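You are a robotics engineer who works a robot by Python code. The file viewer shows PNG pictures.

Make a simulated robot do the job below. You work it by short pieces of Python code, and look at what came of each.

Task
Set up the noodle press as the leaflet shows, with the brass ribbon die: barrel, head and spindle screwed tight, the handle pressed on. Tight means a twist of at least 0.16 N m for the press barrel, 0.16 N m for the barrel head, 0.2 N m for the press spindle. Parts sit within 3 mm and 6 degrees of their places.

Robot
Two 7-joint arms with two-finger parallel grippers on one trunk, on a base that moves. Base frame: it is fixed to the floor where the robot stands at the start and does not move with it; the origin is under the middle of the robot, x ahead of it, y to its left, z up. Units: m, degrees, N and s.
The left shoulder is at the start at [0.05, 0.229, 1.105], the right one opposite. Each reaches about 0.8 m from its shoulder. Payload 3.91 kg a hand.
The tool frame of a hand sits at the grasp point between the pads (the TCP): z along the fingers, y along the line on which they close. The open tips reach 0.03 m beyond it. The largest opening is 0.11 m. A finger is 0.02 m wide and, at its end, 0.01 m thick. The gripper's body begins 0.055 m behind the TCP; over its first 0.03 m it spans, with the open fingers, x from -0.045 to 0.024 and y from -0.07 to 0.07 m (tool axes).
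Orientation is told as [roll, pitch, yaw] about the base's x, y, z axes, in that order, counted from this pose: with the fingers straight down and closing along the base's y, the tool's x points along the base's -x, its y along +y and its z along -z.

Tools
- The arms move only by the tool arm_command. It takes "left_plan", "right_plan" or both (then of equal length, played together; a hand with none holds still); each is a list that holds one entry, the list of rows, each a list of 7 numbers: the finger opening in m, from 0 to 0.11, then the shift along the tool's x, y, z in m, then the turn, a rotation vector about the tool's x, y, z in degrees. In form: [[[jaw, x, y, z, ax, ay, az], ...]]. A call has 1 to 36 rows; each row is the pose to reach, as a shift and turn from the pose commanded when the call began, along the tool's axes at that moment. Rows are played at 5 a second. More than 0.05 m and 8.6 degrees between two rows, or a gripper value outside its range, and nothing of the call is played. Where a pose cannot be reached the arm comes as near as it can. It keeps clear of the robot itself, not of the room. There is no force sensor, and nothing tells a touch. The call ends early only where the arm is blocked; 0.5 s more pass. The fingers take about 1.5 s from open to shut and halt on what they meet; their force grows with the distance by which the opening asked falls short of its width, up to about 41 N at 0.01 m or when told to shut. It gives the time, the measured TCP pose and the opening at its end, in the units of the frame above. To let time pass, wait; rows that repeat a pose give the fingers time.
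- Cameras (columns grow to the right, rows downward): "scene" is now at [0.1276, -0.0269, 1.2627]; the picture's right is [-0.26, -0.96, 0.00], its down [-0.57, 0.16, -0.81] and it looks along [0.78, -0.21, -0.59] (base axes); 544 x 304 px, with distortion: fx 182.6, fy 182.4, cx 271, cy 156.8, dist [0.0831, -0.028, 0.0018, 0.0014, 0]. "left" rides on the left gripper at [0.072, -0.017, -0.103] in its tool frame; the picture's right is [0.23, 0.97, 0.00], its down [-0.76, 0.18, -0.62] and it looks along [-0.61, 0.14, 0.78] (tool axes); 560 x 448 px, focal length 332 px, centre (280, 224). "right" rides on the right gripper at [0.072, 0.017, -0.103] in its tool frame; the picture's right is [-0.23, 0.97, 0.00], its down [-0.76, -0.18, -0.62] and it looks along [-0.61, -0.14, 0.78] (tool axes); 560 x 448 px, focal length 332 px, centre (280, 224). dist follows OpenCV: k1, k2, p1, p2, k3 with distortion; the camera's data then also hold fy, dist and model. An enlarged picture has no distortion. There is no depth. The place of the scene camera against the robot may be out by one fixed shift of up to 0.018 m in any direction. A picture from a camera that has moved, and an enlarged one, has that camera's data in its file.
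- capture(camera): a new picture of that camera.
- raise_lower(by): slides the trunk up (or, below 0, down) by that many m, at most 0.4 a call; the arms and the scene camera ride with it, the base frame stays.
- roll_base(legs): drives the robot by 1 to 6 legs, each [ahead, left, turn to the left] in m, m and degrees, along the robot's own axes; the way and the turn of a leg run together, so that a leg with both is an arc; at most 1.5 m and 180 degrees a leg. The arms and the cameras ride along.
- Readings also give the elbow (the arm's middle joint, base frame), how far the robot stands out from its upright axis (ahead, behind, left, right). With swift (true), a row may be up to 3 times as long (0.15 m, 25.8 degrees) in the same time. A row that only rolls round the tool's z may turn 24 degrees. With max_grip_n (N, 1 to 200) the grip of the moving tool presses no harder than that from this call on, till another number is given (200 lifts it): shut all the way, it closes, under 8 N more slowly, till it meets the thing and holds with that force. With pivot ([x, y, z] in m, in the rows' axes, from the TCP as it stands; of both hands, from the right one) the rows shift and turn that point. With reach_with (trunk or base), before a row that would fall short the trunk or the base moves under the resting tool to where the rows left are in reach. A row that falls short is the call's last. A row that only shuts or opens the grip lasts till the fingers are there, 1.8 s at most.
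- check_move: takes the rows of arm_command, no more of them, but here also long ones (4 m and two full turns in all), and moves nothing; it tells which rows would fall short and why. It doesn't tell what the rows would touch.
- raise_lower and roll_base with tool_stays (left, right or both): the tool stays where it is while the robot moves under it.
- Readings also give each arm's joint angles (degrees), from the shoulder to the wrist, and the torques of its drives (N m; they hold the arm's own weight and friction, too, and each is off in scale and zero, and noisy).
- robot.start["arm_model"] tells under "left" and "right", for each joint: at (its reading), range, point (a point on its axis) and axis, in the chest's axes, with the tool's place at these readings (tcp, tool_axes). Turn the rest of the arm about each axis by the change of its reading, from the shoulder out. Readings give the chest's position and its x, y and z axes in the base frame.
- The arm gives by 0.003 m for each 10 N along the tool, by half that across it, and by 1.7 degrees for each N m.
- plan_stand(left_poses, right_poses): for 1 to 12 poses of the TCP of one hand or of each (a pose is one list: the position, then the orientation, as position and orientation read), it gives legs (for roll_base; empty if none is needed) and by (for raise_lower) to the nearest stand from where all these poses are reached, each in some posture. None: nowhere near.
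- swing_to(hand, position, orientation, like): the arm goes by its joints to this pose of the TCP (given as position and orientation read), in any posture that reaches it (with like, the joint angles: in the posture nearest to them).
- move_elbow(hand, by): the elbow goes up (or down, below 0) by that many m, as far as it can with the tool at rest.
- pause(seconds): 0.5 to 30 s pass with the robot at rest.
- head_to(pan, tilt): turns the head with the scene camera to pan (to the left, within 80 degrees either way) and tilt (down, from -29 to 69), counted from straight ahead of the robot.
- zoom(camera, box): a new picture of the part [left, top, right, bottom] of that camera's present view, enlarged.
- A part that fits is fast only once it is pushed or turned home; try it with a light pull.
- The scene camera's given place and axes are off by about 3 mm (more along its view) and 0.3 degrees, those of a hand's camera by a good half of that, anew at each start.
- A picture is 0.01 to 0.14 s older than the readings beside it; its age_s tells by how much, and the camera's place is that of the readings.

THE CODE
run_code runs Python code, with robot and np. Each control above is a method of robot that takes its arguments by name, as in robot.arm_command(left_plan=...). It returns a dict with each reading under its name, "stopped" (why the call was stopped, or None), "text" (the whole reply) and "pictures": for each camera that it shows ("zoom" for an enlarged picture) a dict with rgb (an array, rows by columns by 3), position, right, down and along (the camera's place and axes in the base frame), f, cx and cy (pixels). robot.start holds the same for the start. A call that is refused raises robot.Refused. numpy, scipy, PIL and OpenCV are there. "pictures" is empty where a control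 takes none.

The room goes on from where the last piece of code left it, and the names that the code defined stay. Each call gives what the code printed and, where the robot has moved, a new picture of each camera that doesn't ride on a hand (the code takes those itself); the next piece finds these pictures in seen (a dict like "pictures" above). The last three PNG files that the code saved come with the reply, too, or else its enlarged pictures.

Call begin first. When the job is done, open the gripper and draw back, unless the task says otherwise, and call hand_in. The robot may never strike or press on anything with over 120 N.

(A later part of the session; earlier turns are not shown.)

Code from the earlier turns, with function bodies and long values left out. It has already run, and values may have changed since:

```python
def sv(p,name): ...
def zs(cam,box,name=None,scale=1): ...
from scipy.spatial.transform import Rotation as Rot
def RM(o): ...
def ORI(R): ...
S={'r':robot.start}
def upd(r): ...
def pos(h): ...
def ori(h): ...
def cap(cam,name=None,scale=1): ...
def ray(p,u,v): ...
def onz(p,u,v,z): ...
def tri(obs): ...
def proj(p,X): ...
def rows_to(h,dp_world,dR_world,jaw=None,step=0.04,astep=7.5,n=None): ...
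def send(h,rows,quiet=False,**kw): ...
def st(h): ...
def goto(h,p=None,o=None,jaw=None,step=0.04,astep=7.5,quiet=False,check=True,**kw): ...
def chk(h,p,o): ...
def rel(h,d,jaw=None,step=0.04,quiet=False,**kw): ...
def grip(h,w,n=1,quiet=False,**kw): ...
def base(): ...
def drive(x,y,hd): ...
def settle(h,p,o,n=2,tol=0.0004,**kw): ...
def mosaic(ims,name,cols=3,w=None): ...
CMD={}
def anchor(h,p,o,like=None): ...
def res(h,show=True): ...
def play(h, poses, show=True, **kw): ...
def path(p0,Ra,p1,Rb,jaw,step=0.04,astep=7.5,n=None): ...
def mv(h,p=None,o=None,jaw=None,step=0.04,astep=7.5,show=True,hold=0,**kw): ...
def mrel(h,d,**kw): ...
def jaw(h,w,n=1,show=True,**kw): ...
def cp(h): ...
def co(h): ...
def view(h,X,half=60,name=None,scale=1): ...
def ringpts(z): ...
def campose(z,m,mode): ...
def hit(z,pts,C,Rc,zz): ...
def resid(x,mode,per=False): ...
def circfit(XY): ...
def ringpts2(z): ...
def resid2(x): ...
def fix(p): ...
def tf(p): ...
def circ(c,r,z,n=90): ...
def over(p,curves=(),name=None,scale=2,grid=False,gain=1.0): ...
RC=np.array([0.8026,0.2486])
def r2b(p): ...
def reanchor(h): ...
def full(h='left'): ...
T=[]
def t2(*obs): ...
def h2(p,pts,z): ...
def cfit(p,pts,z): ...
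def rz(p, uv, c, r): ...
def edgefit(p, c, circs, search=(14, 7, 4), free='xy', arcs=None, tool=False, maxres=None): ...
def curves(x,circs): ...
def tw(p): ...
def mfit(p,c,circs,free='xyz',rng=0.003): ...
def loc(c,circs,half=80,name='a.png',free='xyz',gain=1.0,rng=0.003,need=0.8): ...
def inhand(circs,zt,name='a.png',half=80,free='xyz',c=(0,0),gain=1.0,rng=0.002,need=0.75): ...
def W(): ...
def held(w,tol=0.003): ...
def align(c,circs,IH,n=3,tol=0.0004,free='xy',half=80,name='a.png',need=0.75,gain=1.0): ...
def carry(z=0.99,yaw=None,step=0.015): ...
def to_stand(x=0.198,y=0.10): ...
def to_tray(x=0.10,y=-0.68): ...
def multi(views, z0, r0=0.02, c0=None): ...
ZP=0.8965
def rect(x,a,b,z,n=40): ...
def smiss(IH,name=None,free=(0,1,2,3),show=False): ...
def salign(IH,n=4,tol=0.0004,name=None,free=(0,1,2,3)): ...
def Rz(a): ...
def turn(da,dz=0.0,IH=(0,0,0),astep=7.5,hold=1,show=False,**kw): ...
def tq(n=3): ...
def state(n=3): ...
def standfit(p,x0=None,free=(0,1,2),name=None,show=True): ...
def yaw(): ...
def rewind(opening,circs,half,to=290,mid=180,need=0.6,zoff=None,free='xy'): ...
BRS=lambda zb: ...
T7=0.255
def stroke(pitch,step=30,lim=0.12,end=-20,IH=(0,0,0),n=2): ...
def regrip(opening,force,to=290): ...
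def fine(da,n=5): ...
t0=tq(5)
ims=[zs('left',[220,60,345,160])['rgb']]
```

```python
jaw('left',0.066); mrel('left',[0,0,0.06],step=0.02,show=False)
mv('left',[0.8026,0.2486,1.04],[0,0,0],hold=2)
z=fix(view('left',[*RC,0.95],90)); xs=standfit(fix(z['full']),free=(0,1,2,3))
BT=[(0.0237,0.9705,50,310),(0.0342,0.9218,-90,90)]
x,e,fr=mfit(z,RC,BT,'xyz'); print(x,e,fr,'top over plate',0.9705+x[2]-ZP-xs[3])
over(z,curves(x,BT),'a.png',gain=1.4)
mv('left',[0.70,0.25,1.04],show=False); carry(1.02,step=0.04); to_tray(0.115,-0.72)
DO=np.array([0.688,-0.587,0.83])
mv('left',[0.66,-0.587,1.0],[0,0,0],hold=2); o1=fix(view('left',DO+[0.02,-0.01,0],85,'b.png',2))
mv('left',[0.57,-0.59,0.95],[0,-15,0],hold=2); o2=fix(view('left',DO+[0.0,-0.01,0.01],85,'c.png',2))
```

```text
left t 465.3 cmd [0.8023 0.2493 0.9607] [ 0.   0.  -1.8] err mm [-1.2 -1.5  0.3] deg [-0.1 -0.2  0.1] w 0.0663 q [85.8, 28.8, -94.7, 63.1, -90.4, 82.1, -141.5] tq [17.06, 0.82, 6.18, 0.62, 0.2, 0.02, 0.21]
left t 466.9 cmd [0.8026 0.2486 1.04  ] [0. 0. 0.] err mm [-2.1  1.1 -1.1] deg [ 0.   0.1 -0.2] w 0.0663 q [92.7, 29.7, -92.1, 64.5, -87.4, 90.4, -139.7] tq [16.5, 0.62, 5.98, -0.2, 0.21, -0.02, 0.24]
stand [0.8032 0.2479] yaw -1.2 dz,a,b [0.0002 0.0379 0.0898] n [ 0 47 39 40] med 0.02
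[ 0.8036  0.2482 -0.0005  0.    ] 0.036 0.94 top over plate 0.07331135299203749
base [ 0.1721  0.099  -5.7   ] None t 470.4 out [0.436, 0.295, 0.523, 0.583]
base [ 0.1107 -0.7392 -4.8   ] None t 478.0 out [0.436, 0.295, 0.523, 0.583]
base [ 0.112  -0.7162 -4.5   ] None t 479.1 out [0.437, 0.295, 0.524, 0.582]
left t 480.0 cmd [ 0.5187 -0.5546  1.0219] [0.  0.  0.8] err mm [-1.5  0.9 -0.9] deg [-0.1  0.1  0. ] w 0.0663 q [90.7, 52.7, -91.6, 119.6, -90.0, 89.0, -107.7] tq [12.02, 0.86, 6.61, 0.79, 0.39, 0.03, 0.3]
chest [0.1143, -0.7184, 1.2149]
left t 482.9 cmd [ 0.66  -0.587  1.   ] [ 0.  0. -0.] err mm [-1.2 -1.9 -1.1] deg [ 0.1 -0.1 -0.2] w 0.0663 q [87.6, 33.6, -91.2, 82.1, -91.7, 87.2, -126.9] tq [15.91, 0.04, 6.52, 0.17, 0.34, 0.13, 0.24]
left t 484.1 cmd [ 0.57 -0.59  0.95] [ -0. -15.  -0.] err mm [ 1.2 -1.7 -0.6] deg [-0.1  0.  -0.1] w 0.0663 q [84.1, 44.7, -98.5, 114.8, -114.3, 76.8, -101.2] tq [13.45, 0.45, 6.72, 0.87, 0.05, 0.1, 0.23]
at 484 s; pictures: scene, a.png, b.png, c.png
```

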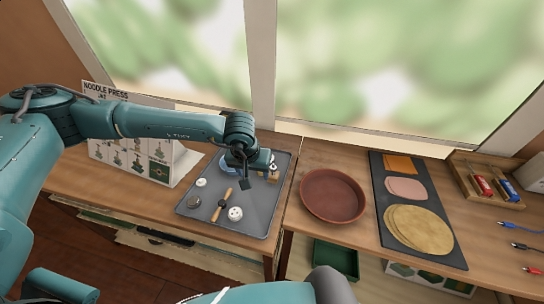

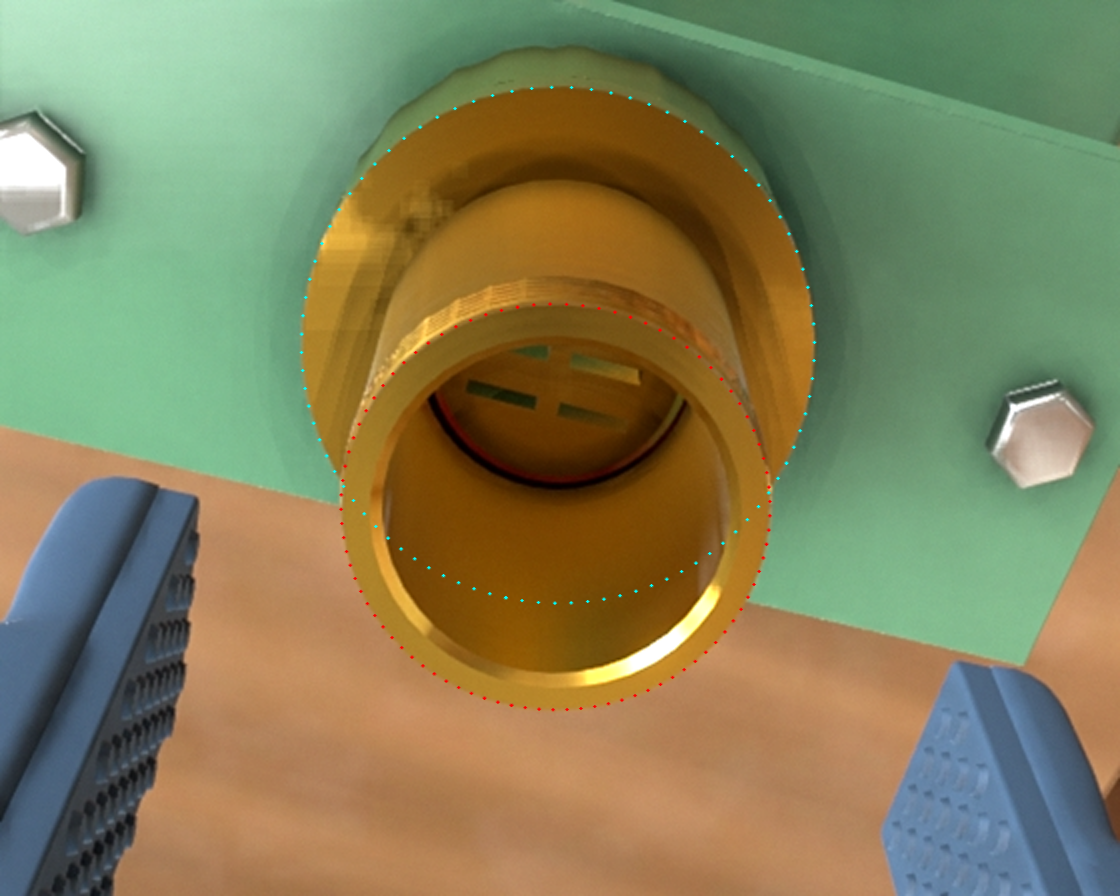

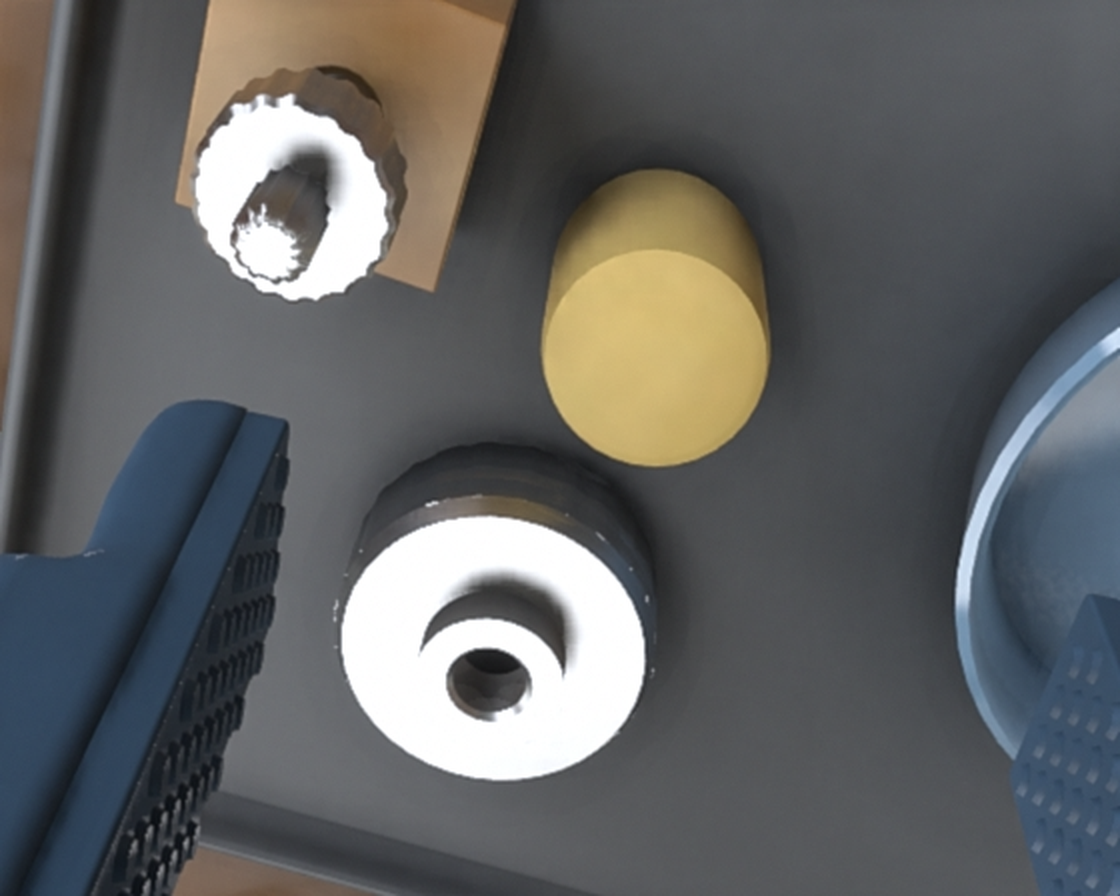

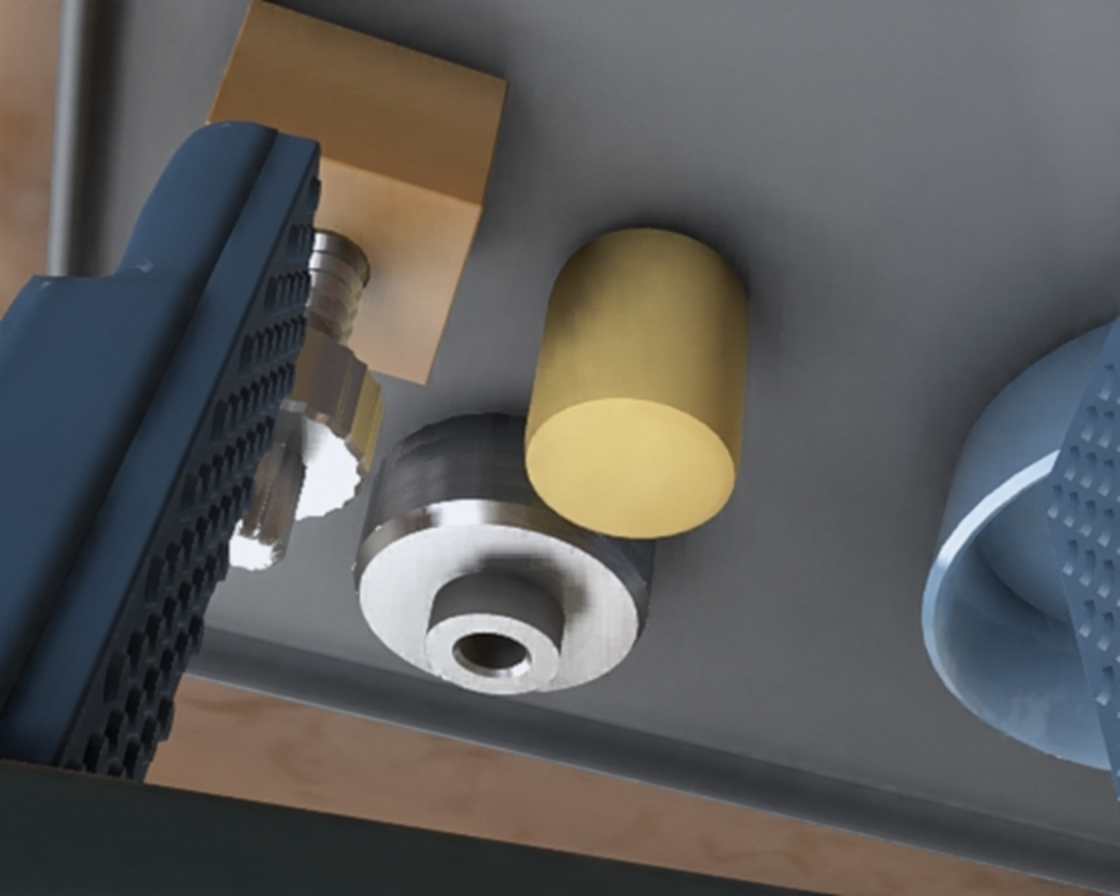

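```python
dg,e=multi([(o1,[(542,355),(769,358),(655,249),(656,466)]),(o2,[(526,462),(736,472),(632,398),(634,538)])],0.845); print('dough',dg,e,'bottom',rz(o2,(648,227),dg,dg[3]),rz(o1,(660,169),dg,dg[3]))
hd,e=multi([(o1,[(342,640),(645,650),(490,516),(498,779)]),(o2,[(360,595),(638,620),(490,525),(590,678)])],0.835); print('head top',hd,e)
hb,e=multi([(o1,[(419,675),(564,685),(492,618)]),(o2,[(427,650),(560,658),(492,613),(495,694)])],0.845,0.012); print('head boss',hb,e)
hh,e=multi([(o1,[(446,684),(531,686),(489,648),(489,720)]),(o2,[(452,651),(532,656),(492,631),(493,678)])],0.845,0.007); print('head hole',hh,e)
print('head side',cfit(o1,[(334,625),(655,630),(488,496)],hd[2]-0.002),'bottom',rz(o2,(490,413),hd,0.0275))
print('spindle tip',t2((o1,266,248),(o2,252,550)))
print('knob',cfit(o1,[(194,195),(392,205),(290,95),(298,300)],0.877))
print('block',t2((o1,434,293),(o2,426,385)),t2((o1,505,25),(o2,480,208)),t2((o1,178,203),(T[2],230,113)))
```

```text
dough [ 0.6842 -0.5861  0.8469  0.0169] 0.23 bottom [0.8083, 0.7696] [0.8088, 0.6913]
head top [ 0.749  -0.6011  0.8322  0.0268] 0.33
head boss [ 0.7486 -0.6008  0.8423  0.0129] 0.39
head hole [ 0.7492 -0.6012  0.8419  0.0075] 0.35
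head side (array([ 0.748 , -0.6015,  0.0287]), np.float64(0.0)) bottom [0.8055, 0.7579]
spindle tip (array([ 0.664 , -0.6373,  0.8911]), [0.0009, 0.0009])
knob (array([ 0.6626, -0.6375,  0.0124]), np.float64(0.08))
block (array([ 0.6855, -0.6206,  0.8362]), [0.0003, 0.0003]) (array([ 0.6458, -0.6163,  0.8372]), [0.0002, 0.0002]) (array([ 0.683 , -0.6611,  0.829 ]), [0.0004, 0.0004])
at 484 s; pictures: none, as the robot has not moved
```

```python
DG=[(0.0168,0.8462),(0.0168,0.8062,-50,50)]
mv('left',[0.60,-0.587,0.98],[0,0,0],jaw=0.05,show=False)
mv('left',[0.684,-0.586,0.96],[0,0,40],hold=2)
x,off=loc(dg,DG,name=None,half=70,need=0.7)
print(edgefit(S['z'],x,[(0.0168,0.8462+x[2])],free='xyr'))
mrel('left',[off[0],off[1],0],show=False); mv('left',[*cp('left')[:2],0.885],step=0.015,hold=2)
x,d=align(x,DG,np.zeros(3),free='xyz',half=80,n=2,tol=0.0007,name='a.png',need=0.7); over(fix(S['z']['full']),[],'b.png');
```

```text
left t 486.8 cmd [ 0.684 -0.586  0.96 ] [ 0.  0. 40.] err mm [ 1.3  0.7 -0.2] deg [ 0.2 -0.1 -0.1] w 0.0501 q [84.5, 30.0, -93.0, 72.9, -93.0, 83.2, -92.1] tq [17.03, 0.33, 6.61, 1.34, 0.18, 0.03, 0.2]
fit [ 0.6851 -0.5849 -0.001   0.    ] 0.036 0.9 | first circle from TCP (world mm) [   1.2    0.8 -114.7] hand mm [   1.2   -0.5 -114.7]
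(array([ 0.6851, -0.5849,  0.    ,  0.    ]), 0.034, 0.93)
left t 488.9 cmd [ 0.6852 -0.5852  0.885 ] [ 0.  0. 40.] err mm [-0.  -1.1 -0.5] deg [ 0.1 -0.1 -0.1] w 0.0501 q [77.4, 27.4, -95.1, 67.4, -96.5, 75.7, -94.1] tq [16.7, 1.02, 6.12, 1.74, 0.19, 0.0, 0.34]
fit [ 0.6863 -0.5864 -0.0009  0.    ] 0.032 0.83 | first circle from TCP (world mm) [  0.5   0.6 -38.1] hand mm [  0.6   0.1 -38.1]
  miss mm [  0.5   0.6 -38.1]
fit [ 0.6867 -0.5859 -0.0017  0.    ] 0.068 0.9 | first circle from TCP (world mm) [  0.9   1.  -39.3] hand mm [  1.1   0.2 -39.3]
  miss mm [  0.9   1.  -39.3]
at 489 s; pictures: scene, a.png, b.png
```

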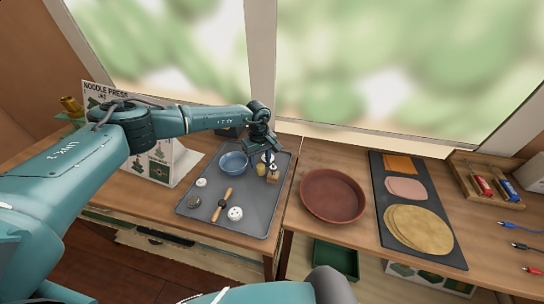

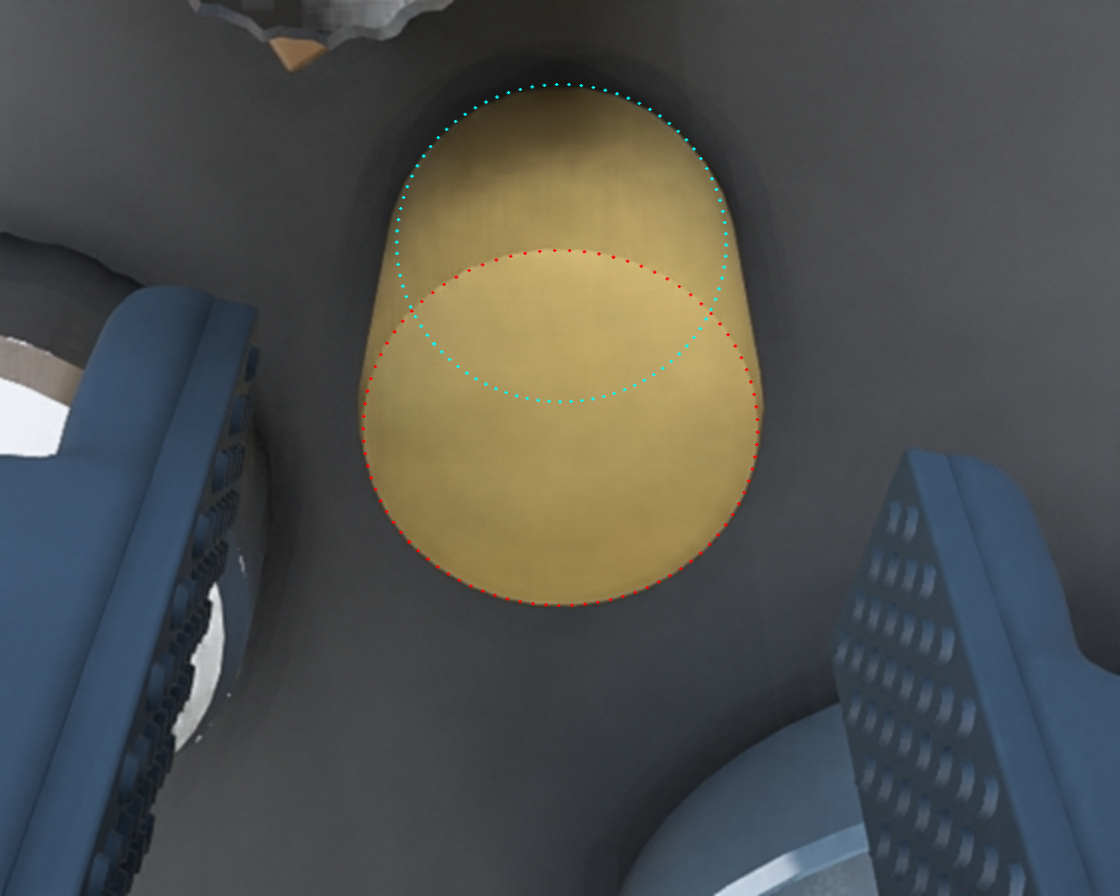

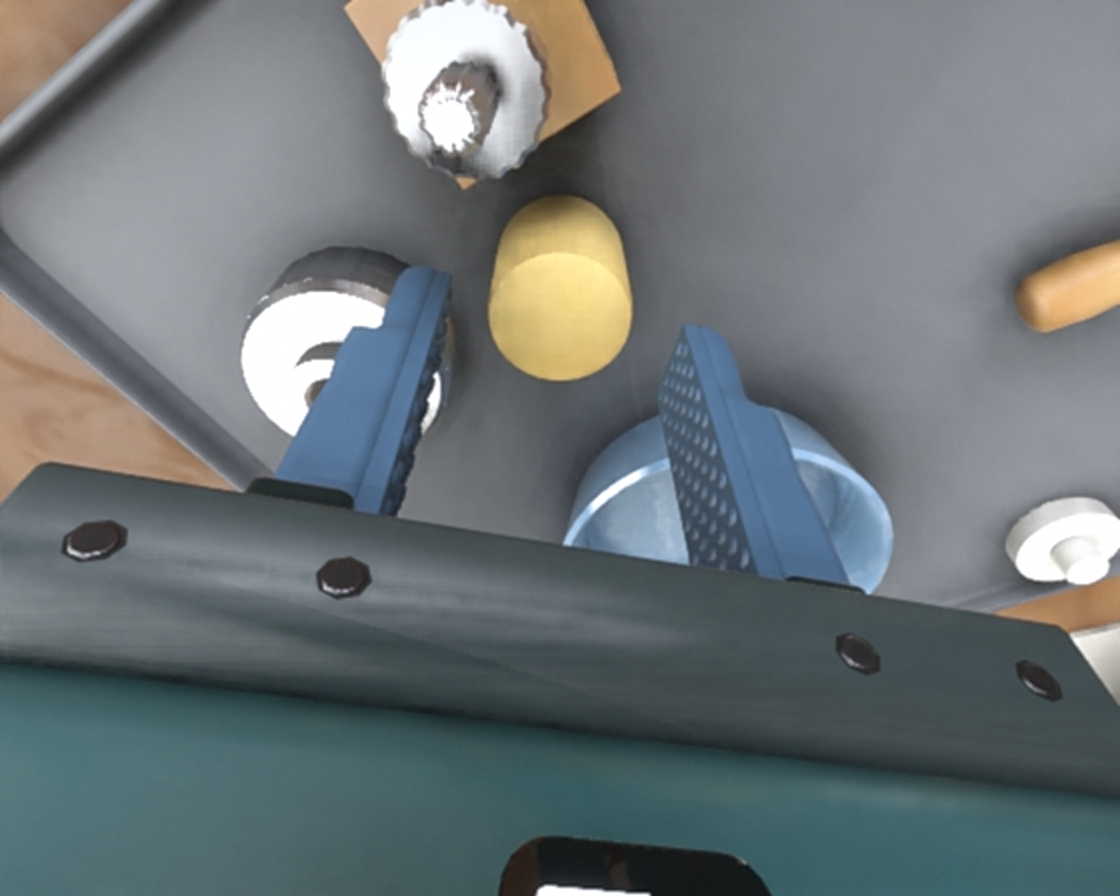

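```python
DG=[(0.017,0.8455),(0.017,0.8055,-50,50)]
mrel('left',[0.0006,0.0006,-0.0215],step=0.007,hold=2)
x,off=loc([0.6862,-0.586],DG,name=None,need=0.6)
jaw('left',0.0,n=2,max_grip_n=15)
mrel('left',[0,0,0.012],step=0.004,hold=1)
DGH=[(0.017,0.8455,-70,70),(0.017,0.8455,115,245),(0.017,0.8055,-45,45)]
IH=inhand(DGH,off[2],name='a.png',half=90,need=0.6)
```

```text
left t 490.7 cmd [ 0.6863 -0.584   0.8635] [ 0.  0. 40.] err mm [-0.2  0.4  1.4] deg [ 0.1 -0.2 -0.1] w 0.0501 q [75.5, 26.4, -95.6, 65.0, -97.2, 73.7, -95.2] tq [16.09, 1.13, 6.23, 1.14, 0.3, 0.01, 0.26]
fit [ 0.6867 -0.585  -0.0011  0.    ] 0.056 1.0 | first circle from TCP (world mm) [  0.5   0.2 -20.5] hand mm [  0.4  -0.1 -20.5]
left t 492.6 cmd [ 0.6863 -0.584   0.8635] [ 0.  0. 40.] err mm [-0.2  0.4  1.4] deg [ 0.1 -0.2 -0.1] w 0.0329 q [75.5, 26.4, -95.6, 65.0, -97.2, 73.7, -95.2] tq [16.51, 0.07, 6.07, 1.28, 0.29, 0.08, 0.33]
left t 493.5 cmd [ 0.6863 -0.584   0.8755] [ 0.  0. 40.] err mm [ 1.7 -1.1  0.7] deg [ 0.1 -0.2  0.1] w 0.0329 q [76.6, 26.9, -95.2, 66.0, -96.7, 74.9, -94.9] tq [16.58, 0.63, 6.11, 0.99, 0.37, 0.16, 0.18]
in hand (mm) [  0.24   0.47 -20.42   0.  ] 0.002 0.99 w 0.0329
at 494 s; pictures: scene, a.png
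```

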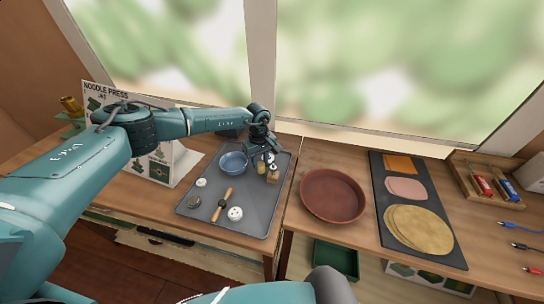

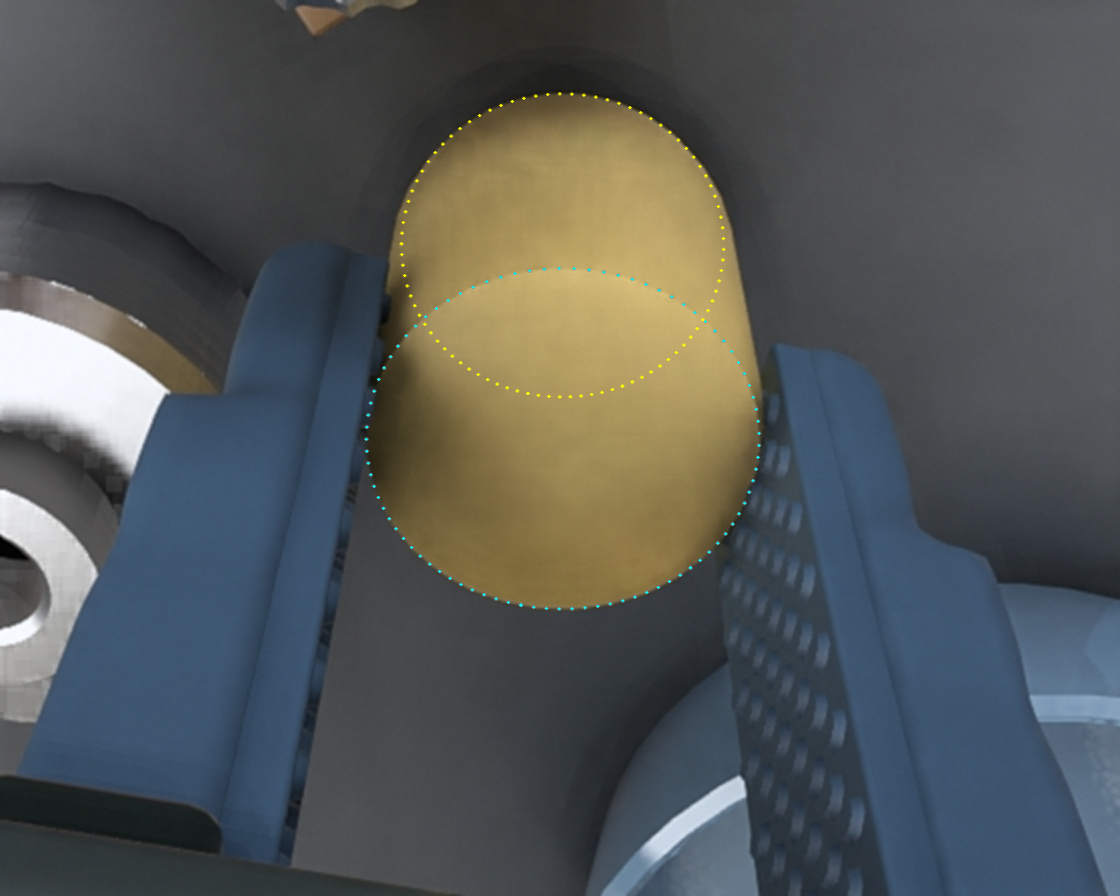

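```python
mrel('left',[0,0,-0.012],step=0.003,hold=1,show=False); jaw('left',0.043,show=False)
mrel('left',[0,0,-0.005],step=0.003,hold=1,show=False); jaw('left',0.0,n=2,max_grip_n=18)
mrel('left',[0,0,0.012],step=0.004,hold=1,show=False)
IH=inhand(DGH,-0.0155,name=None,half=90,need=0.6); w0=W()
carry(0.99); held(w0); to_stand(); held(w0)
mv('left',[0.68,0.25,1.05],[0,0,0],step=0.015,astep=5,show=False); held(w0)
mv('left',[*RC,1.05],step=0.015,hold=2); held(w0)
IH=inhand(DGH,IH[2],name=None,half=90,need=0.5)
d,x=smiss(IH,name='a.png'); zs('scene',[225,120,285,170],'b.png',2);
```

```text
left t 497.1 cmd [ 0.6863 -0.584   0.8585] [ 0.  0. 40.] err mm [1.5 0.1 0.8] deg [ 0.1 -0.1 -0. ] w 0.033 q [75.0, 26.1, -95.6, 64.2, -97.3, 73.3, -95.6] tq [15.96, 0.39, 6.35, 1.49, 0.28, 0.08, 0.27]
in hand (mm) [  0.33   0.46 -15.58   0.  ] 0.006 0.99 w 0.033
base [ 0.1825  0.0864 -4.8   ] None t 510.2 out [0.445, 0.295, 0.528, 0.582]
base [ 0.1951  0.1011 -4.9   ] None t 511.3 out [0.445, 0.295, 0.528, 0.582]
left t 512.1 cmd [0.6023 0.2684 0.9918] [ 0.   0.  39.5] err mm [-0.1  0.3  1.4] deg [ 0.1 -0.1  0. ] w 0.033 q [89.7, 53.9, -93.8, 119.9, -92.3, 86.6, -69.4] tq [10.66, -0.41, 6.54, 0.36, 0.12, -0.05, 0.25]
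chest [0.1978, 0.1004, 1.2049]
left t 517.4 cmd [0.8026 0.2486 1.05  ] [0. 0. 0.] err mm [-0.5 -0.6 -0.7] deg [ 0.1 -0.  -0.2] w 0.033 q [93.3, 27.7, -89.0, 62.7, -88.6, 93.6, -140.1] tq [17.46, 0.52, 6.63, 0.52, 0.19, -0.04, 0.32]
in hand (mm) [  0.28   0.44 -15.48   0.  ] 0.021 0.96 w 0.033
  stand yaw -1.14 centre [0.802  0.2474] miss mm [0.6 0.8] TCP over plate 153.0 cmd 153.5
at 517 s; pictures: scene, a.png, b.png
```

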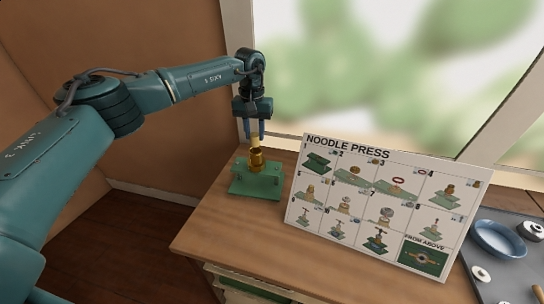

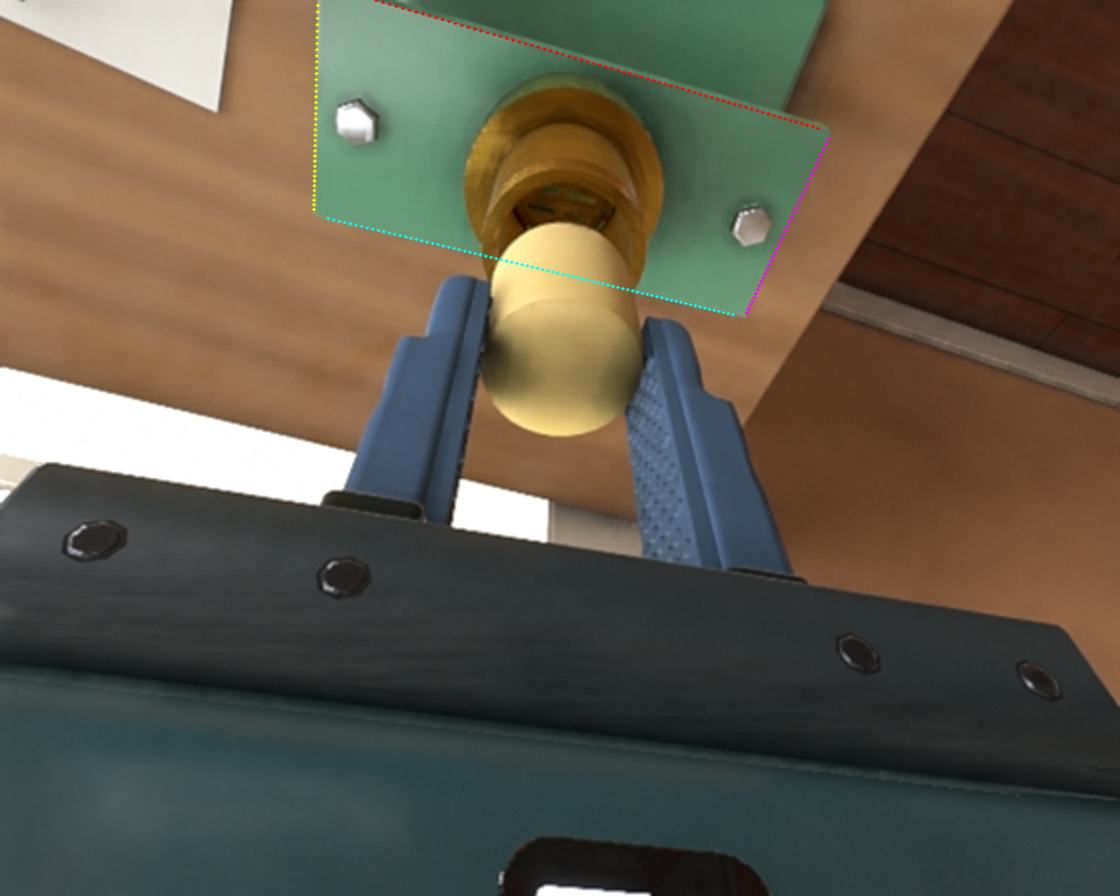

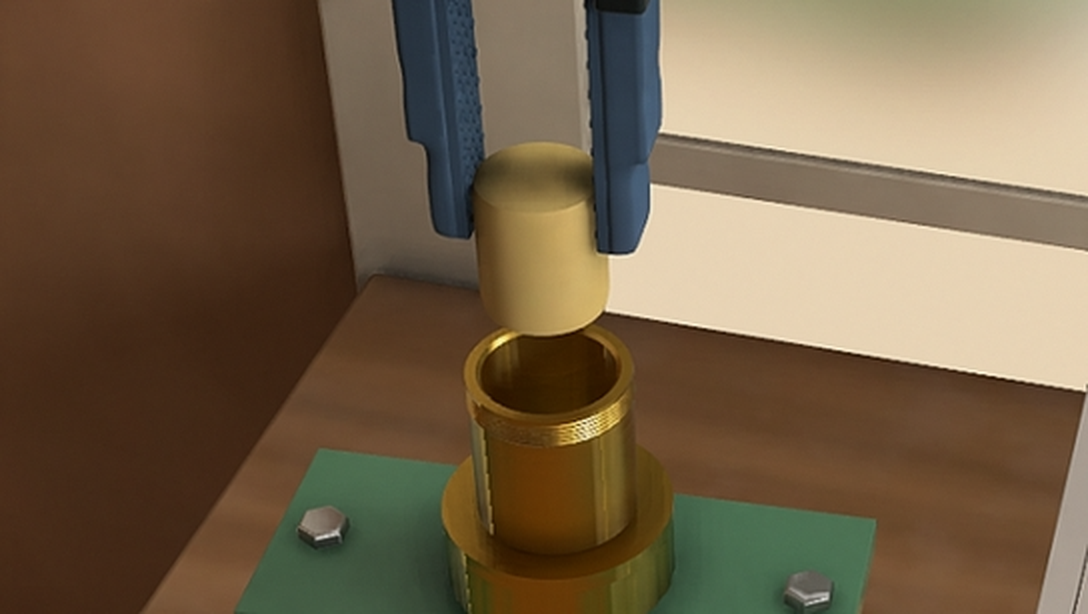

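```python
mv('left',[*cp('left')[:2],1.030],step=0.007,hold=1,show=False); salign(IH,tol=0.0005)
mv('left',[*cp('left')[:2],1.016],step=0.003,hold=1); salign(IH,n=2,tol=0.0008)
mv('left',[*cp('left')[:2],1.002],step=0.003,hold=1); d,x=smiss(IH,name='a.png')
IH2=inhand(DGH[:2],IH[2],name=None,half=90,need=0.5)
assert abs(IH2[2]-IH[2])<0.002
jaw('left',0.04); mrel('left',[0,0,0.04],step=0.015,hold=2)
z=fix(view('left',[*RC,0.96],70)); 
over(z,[circ(RC,0.0237,0.970),circ(RC,0.017,0.9565)],'b.png',gain=1.3);
```

```text
stand yaw -1.26 centre [0.8013 0.2492] miss mm [-1.   1.8] TCP over plate 133.8 cmd 133.5
  stand yaw -1.16 centre [0.8021 0.2477] miss mm [-0.7  0.5] TCP over plate 134.2 cmd 133.5
  stand yaw -1.15 centre [0.8032 0.248 ] miss mm [-0.3 -0.3] TCP over plate 134.1 cmd 133.5
left t 520.8 cmd [0.8013 0.2505 1.016 ] [0. 0. 0.] err mm [ 1.8  0.2 -0.1] deg [ 0.1 -0.  -0.2] w 0.033 q [90.1, 28.2, -89.9, 63.3, -90.1, 90.2, -140.1] tq [16.95, 0.75, 6.41, 0.81, 0.2, 0.03, 0.34]
  stand yaw -1.14 centre [0.8025 0.249 ] miss mm [ 0.  -1.6] TCP over plate 118.9 cmd 119.5
  stand yaw -1.22 centre [0.8026 0.2471] miss mm [ 0.2 -0.4] TCP over plate 119.7 cmd 119.5
left t 522.7 cmd [0.8013 0.2493 1.002 ] [0. 0. 0.] err mm [-0.4  1.2  1.1] deg [-0.  -0.1 -0.2] w 0.033 q [88.9, 28.3, -91.0, 63.8, -90.3, 88.1, -139.7] tq [16.96, 1.32, 6.09, 0.46, 0.26, 0.26, 0.3]
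  stand yaw -1.16 centre [0.8024 0.2488] miss mm [ 1.4 -0.5] TCP over plate 105.5 cmd 105.5
in hand (mm) [  0.36   0.47 -15.59   0.  ] 0.041 0.94 w 0.033
left t 523.4 cmd [0.8013 0.2493 1.002 ] [0. 0. 0.] err mm [-0.5  1.7  0.9] deg [-0.1 -0.3 -0.2] w 0.0398 q [88.9, 28.4, -91.0, 63.8, -90.3, 88.1, -139.8] tq [17.01, -0.13, 6.01, 1.12, 0.19, 0.14, 0.27]
left t 524.4 cmd [0.8013 0.2493 1.042 ] [0. 0. 0.] err mm [ 1.4 -0.5  1.9] deg [-0.1 -0.2 -0.2] w 0.0398 q [92.6, 27.9, -89.7, 63.1, -88.8, 92.4, -140.0] tq [17.12, 1.1, 6.04, 0.25, 0.26, -0.02, 0.25]
at 524 s; pictures: scene, a.png, b.png
```

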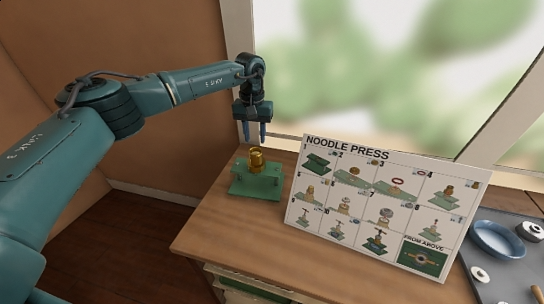

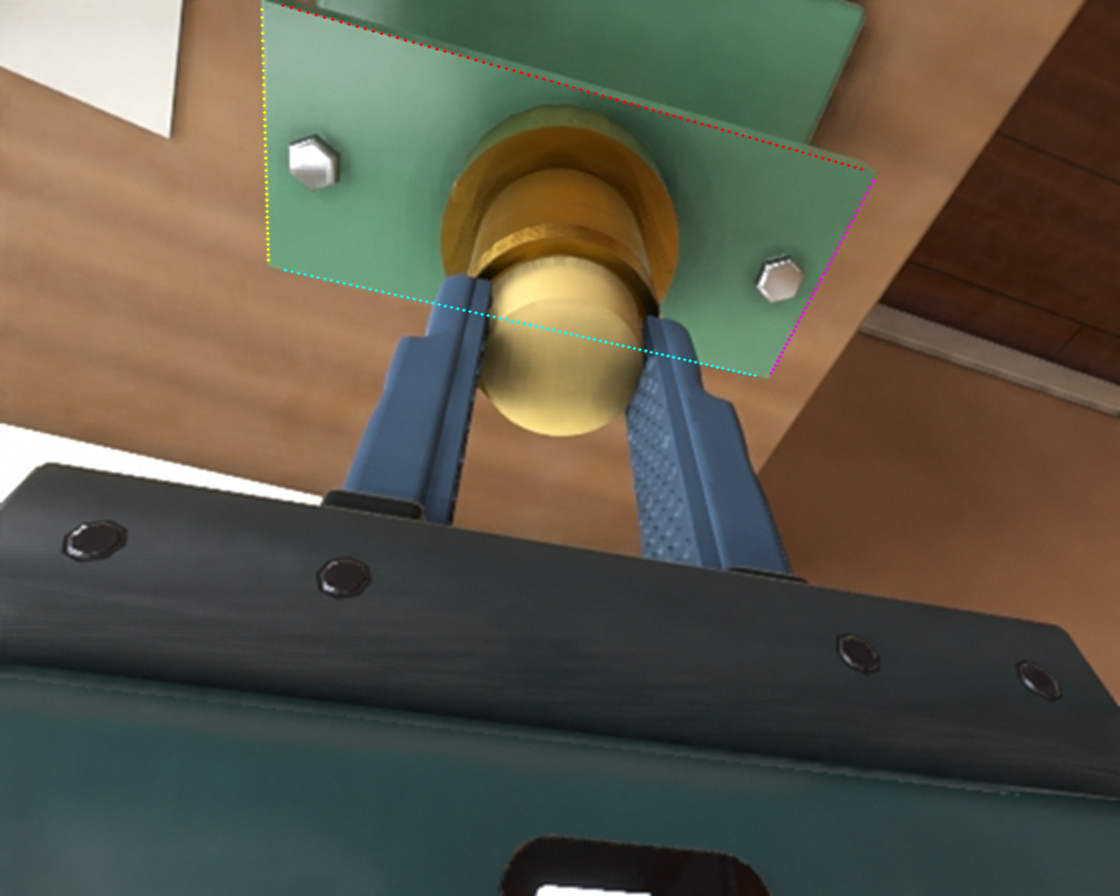

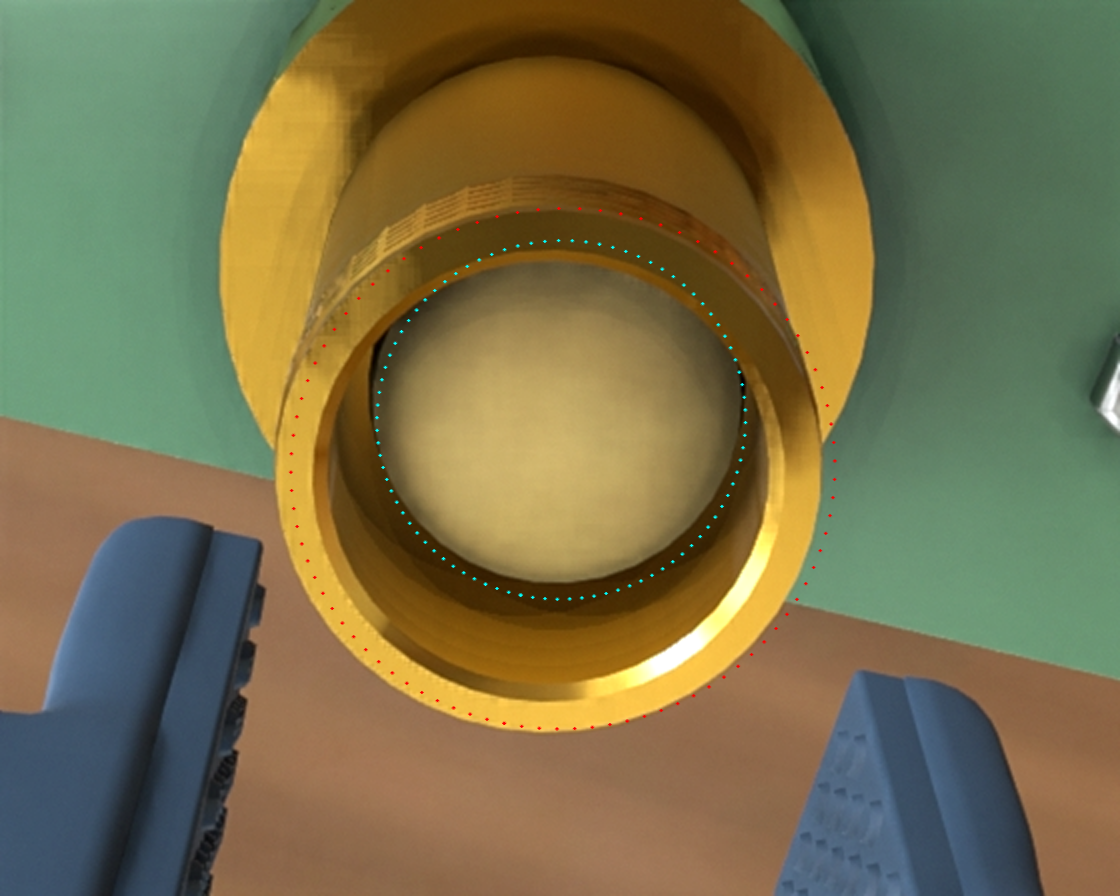

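```python
mv('left',[0.70,0.25,1.04],show=False); carry(1.02,step=0.04); to_tray(0.10,-0.70)
PI0=np.array([0.599,-0.381,0.818])
mv('left',[0.52,-0.45,0.96],[0,0,45],jaw=0.05,hold=2); p1=fix(view('left',PI0,50,'a.png',2))
mv('left',[0.595,-0.39,0.96],[0,0,78],step=0.02,hold=2); p2=fix(view('left',PI0,50,'b.png',2)); over(fix(p2['full']),[],'c.png'); print(S['r']['left_elbow'])
```

```text
base [ 0.1817  0.1009 -5.2   ] None t 527.6 out [0.434, 0.295, 0.527, 0.58]
base [ 0.0833 -0.6773 -5.2   ] None t 534.9 out [0.434, 0.295, 0.527, 0.58]
base [ 0.0998 -0.7084 -5.4   ] None t 536.1 out [0.435, 0.295, 0.526, 0.581]
left t 536.9 cmd [ 0.505  -0.5374  1.0203] [ 0.   0.  -0.4] err mm [-0.1  0.2  0.4] deg [-0.  -0.2 -0. ] w 0.0398 q [91.7, 53.9, -89.4, 120.1, -88.2, 91.2, -109.0] tq [11.57, 0.39, 6.4, -0.3, 0.14, -0.05, 0.23]
chest [0.0996, -0.704, 1.1985]
left t 539.8 cmd [ 0.52 -0.45  0.96] [ 0.  0. 45.] err mm [0.6 2.1 0.7] deg [-0.1  0.1  0. ] w 0.05 q [83.7, 67.2, -91.7, 116.6, -95.4, 84.3, -80.2] tq [10.64, 0.79, 6.58, 1.45, 0.14, 0.09, 0.26]
left t 541.4 cmd [ 0.595 -0.39   0.96 ] [ 0.  0. 78.] err mm [-1.4  2.1  2.2] deg [-0.1  0.  -0. ] w 0.05 q [86.4, 64.7, -92.9, 96.8, -92.2, 84.1, -64.5] tq [11.09, 1.11, 7.1, 0.76, 0.1, -0.03, 0.18]
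[0.3472, -0.2205, 1.1842]
at 541 s; pictures: scene, a.png, b.png, c.png
```

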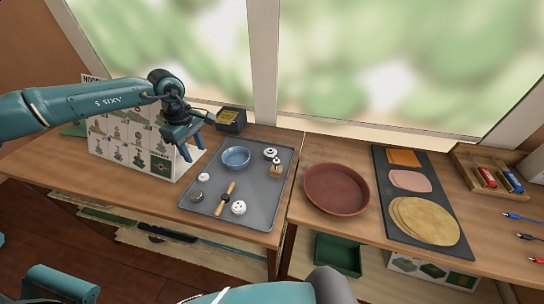

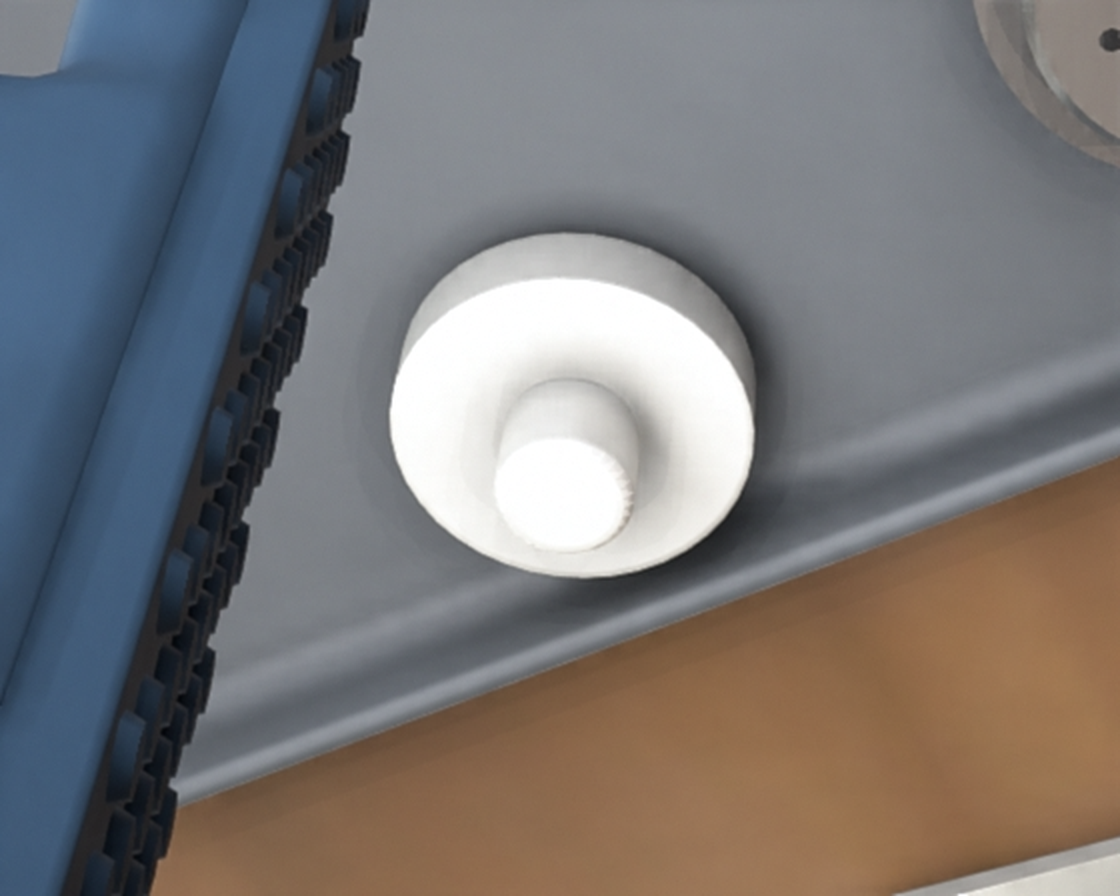

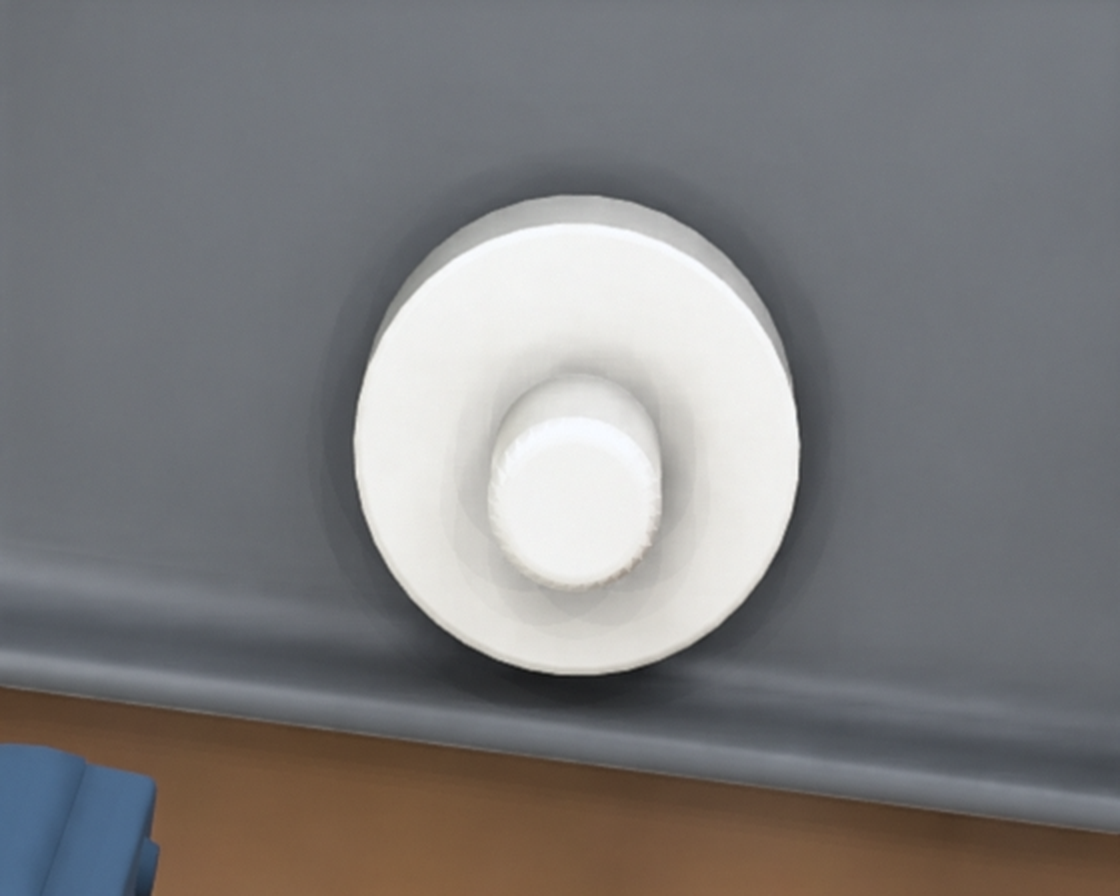

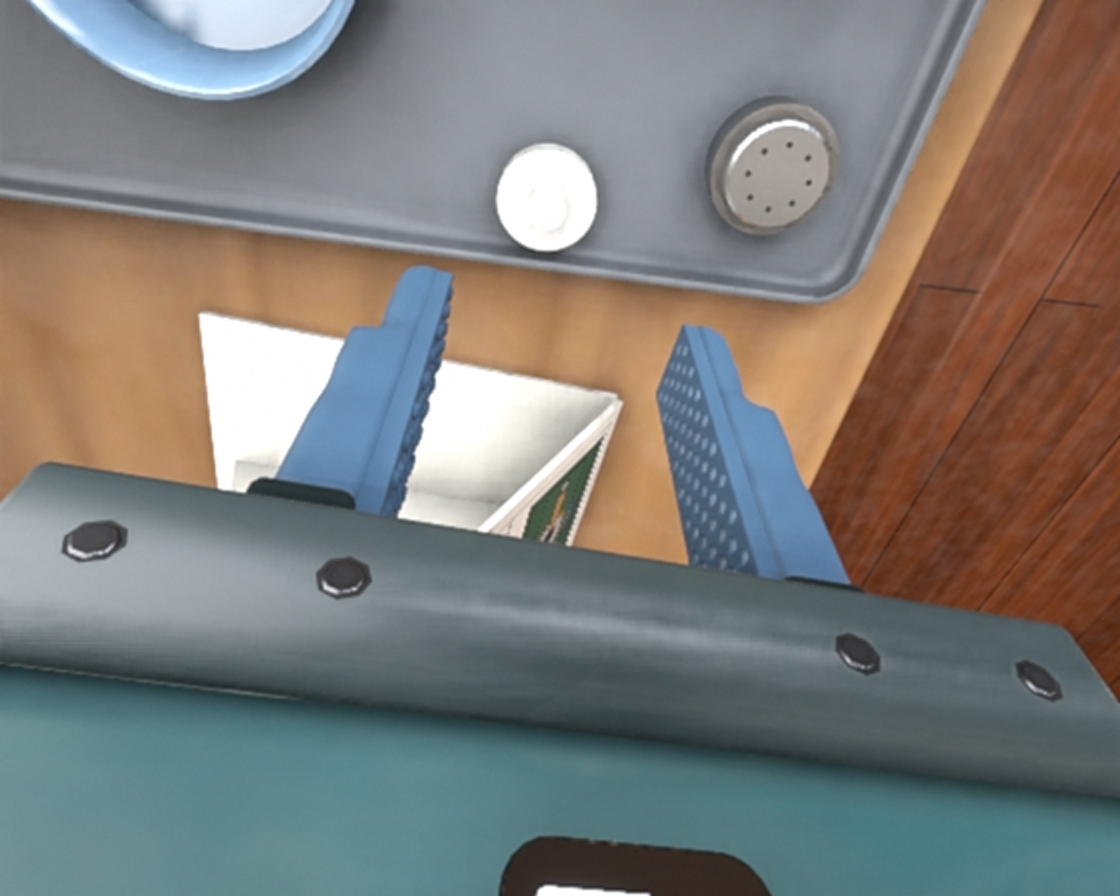

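```python
pd_,e=multi([(p1,[(390,415),(753,440),(565,277),(585,577)]),(p2,[(354,445),(800,450),(578,223),(578,675)])],0.814); print('disc',pd_,e)
for zz in (0.8135,0.8145,0.8155): print(zz,cfit(p1,[(390,415),(753,440),(565,277),(585,577)],zz),cfit(p2,[(354,445),(800,450),(578,223),(578,675)],zz))
q,_=cfit(p1,[(390,415),(753,440),(565,277),(585,577)],0.8145)
print('bottom',rz(p1,(568,232),q,q[2]),'stem foot',rz(p1,(570,379),q,0.007),'stem top',rz(p1,(562,437),q,0.007),rz(p1,(566,553),q,0.007))
print(cfit(p2,[(488,503),(662,503),(576,417),(576,591)],0.826))
PS=[(0.0184,0.8145),(0.0184,0.8062,-45,45)]
mv('left',[0.599,-0.382,0.88],jaw=0.03,step=0.015,hold=2)
x,d=align([0.599,-0.381],PS,np.zeros(3),free='xyz',half=70,n=2,tol=0.0007,name='a.png',need=0.6)
```

```text
disc [ 0.5986 -0.3795  0.8158  0.0186] 0.33
0.8135 (array([ 0.5999, -0.3787,  0.0187]), np.float64(0.07)) (array([ 0.5985, -0.3783,  0.0187]), np.float64(0.01))
0.8145 (array([ 0.5994, -0.3792,  0.0187]), np.float64(0.07)) (array([ 0.5985, -0.3786,  0.0187]), np.float64(0.01))
0.8155 (array([ 0.599 , -0.3797,  0.0186]), np.float64(0.07)) (array([ 0.5984, -0.379 ,  0.0186]), np.float64(0.01))
bottom [0.806, 0.7463] stem foot [0.8151, 0.7948] stem top [0.8252, 0.8058] [0.8436, 0.8257]
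(array([ 0.5985, -0.3788,  0.007 ]), np.float64(0.01))
left t 543.1 cmd [ 0.599 -0.382  0.88 ] [ 0.  0. 78.] err mm [-0.9 -0.3  0.9] deg [-0.1  0.1  0.1] w 0.03 q [77.5, 61.7, -95.3, 90.8, -96.2, 74.0, -66.4] tq [12.57, 1.92, 6.74, 1.42, 0.17, 0.03, 0.31]
fit [ 0.5983 -0.3807  0.0032  0.    ] 0.039 0.96 | first circle from TCP (world mm) [ -0.5   3.2 -64.6] hand mm [  3.    1.  -64.6]
  miss mm [ -0.5   3.2 -64.6]
fit [ 0.6005 -0.3814  0.0009  0.    ] 0.016 0.97 | first circle from TCP (world mm) [  0.2  -0.3 -64.1] hand mm [ -0.2  -0.4 -64.1]
  miss mm [  0.2  -0.3 -64.1]
at 544 s; pictures: scene, a.png
```

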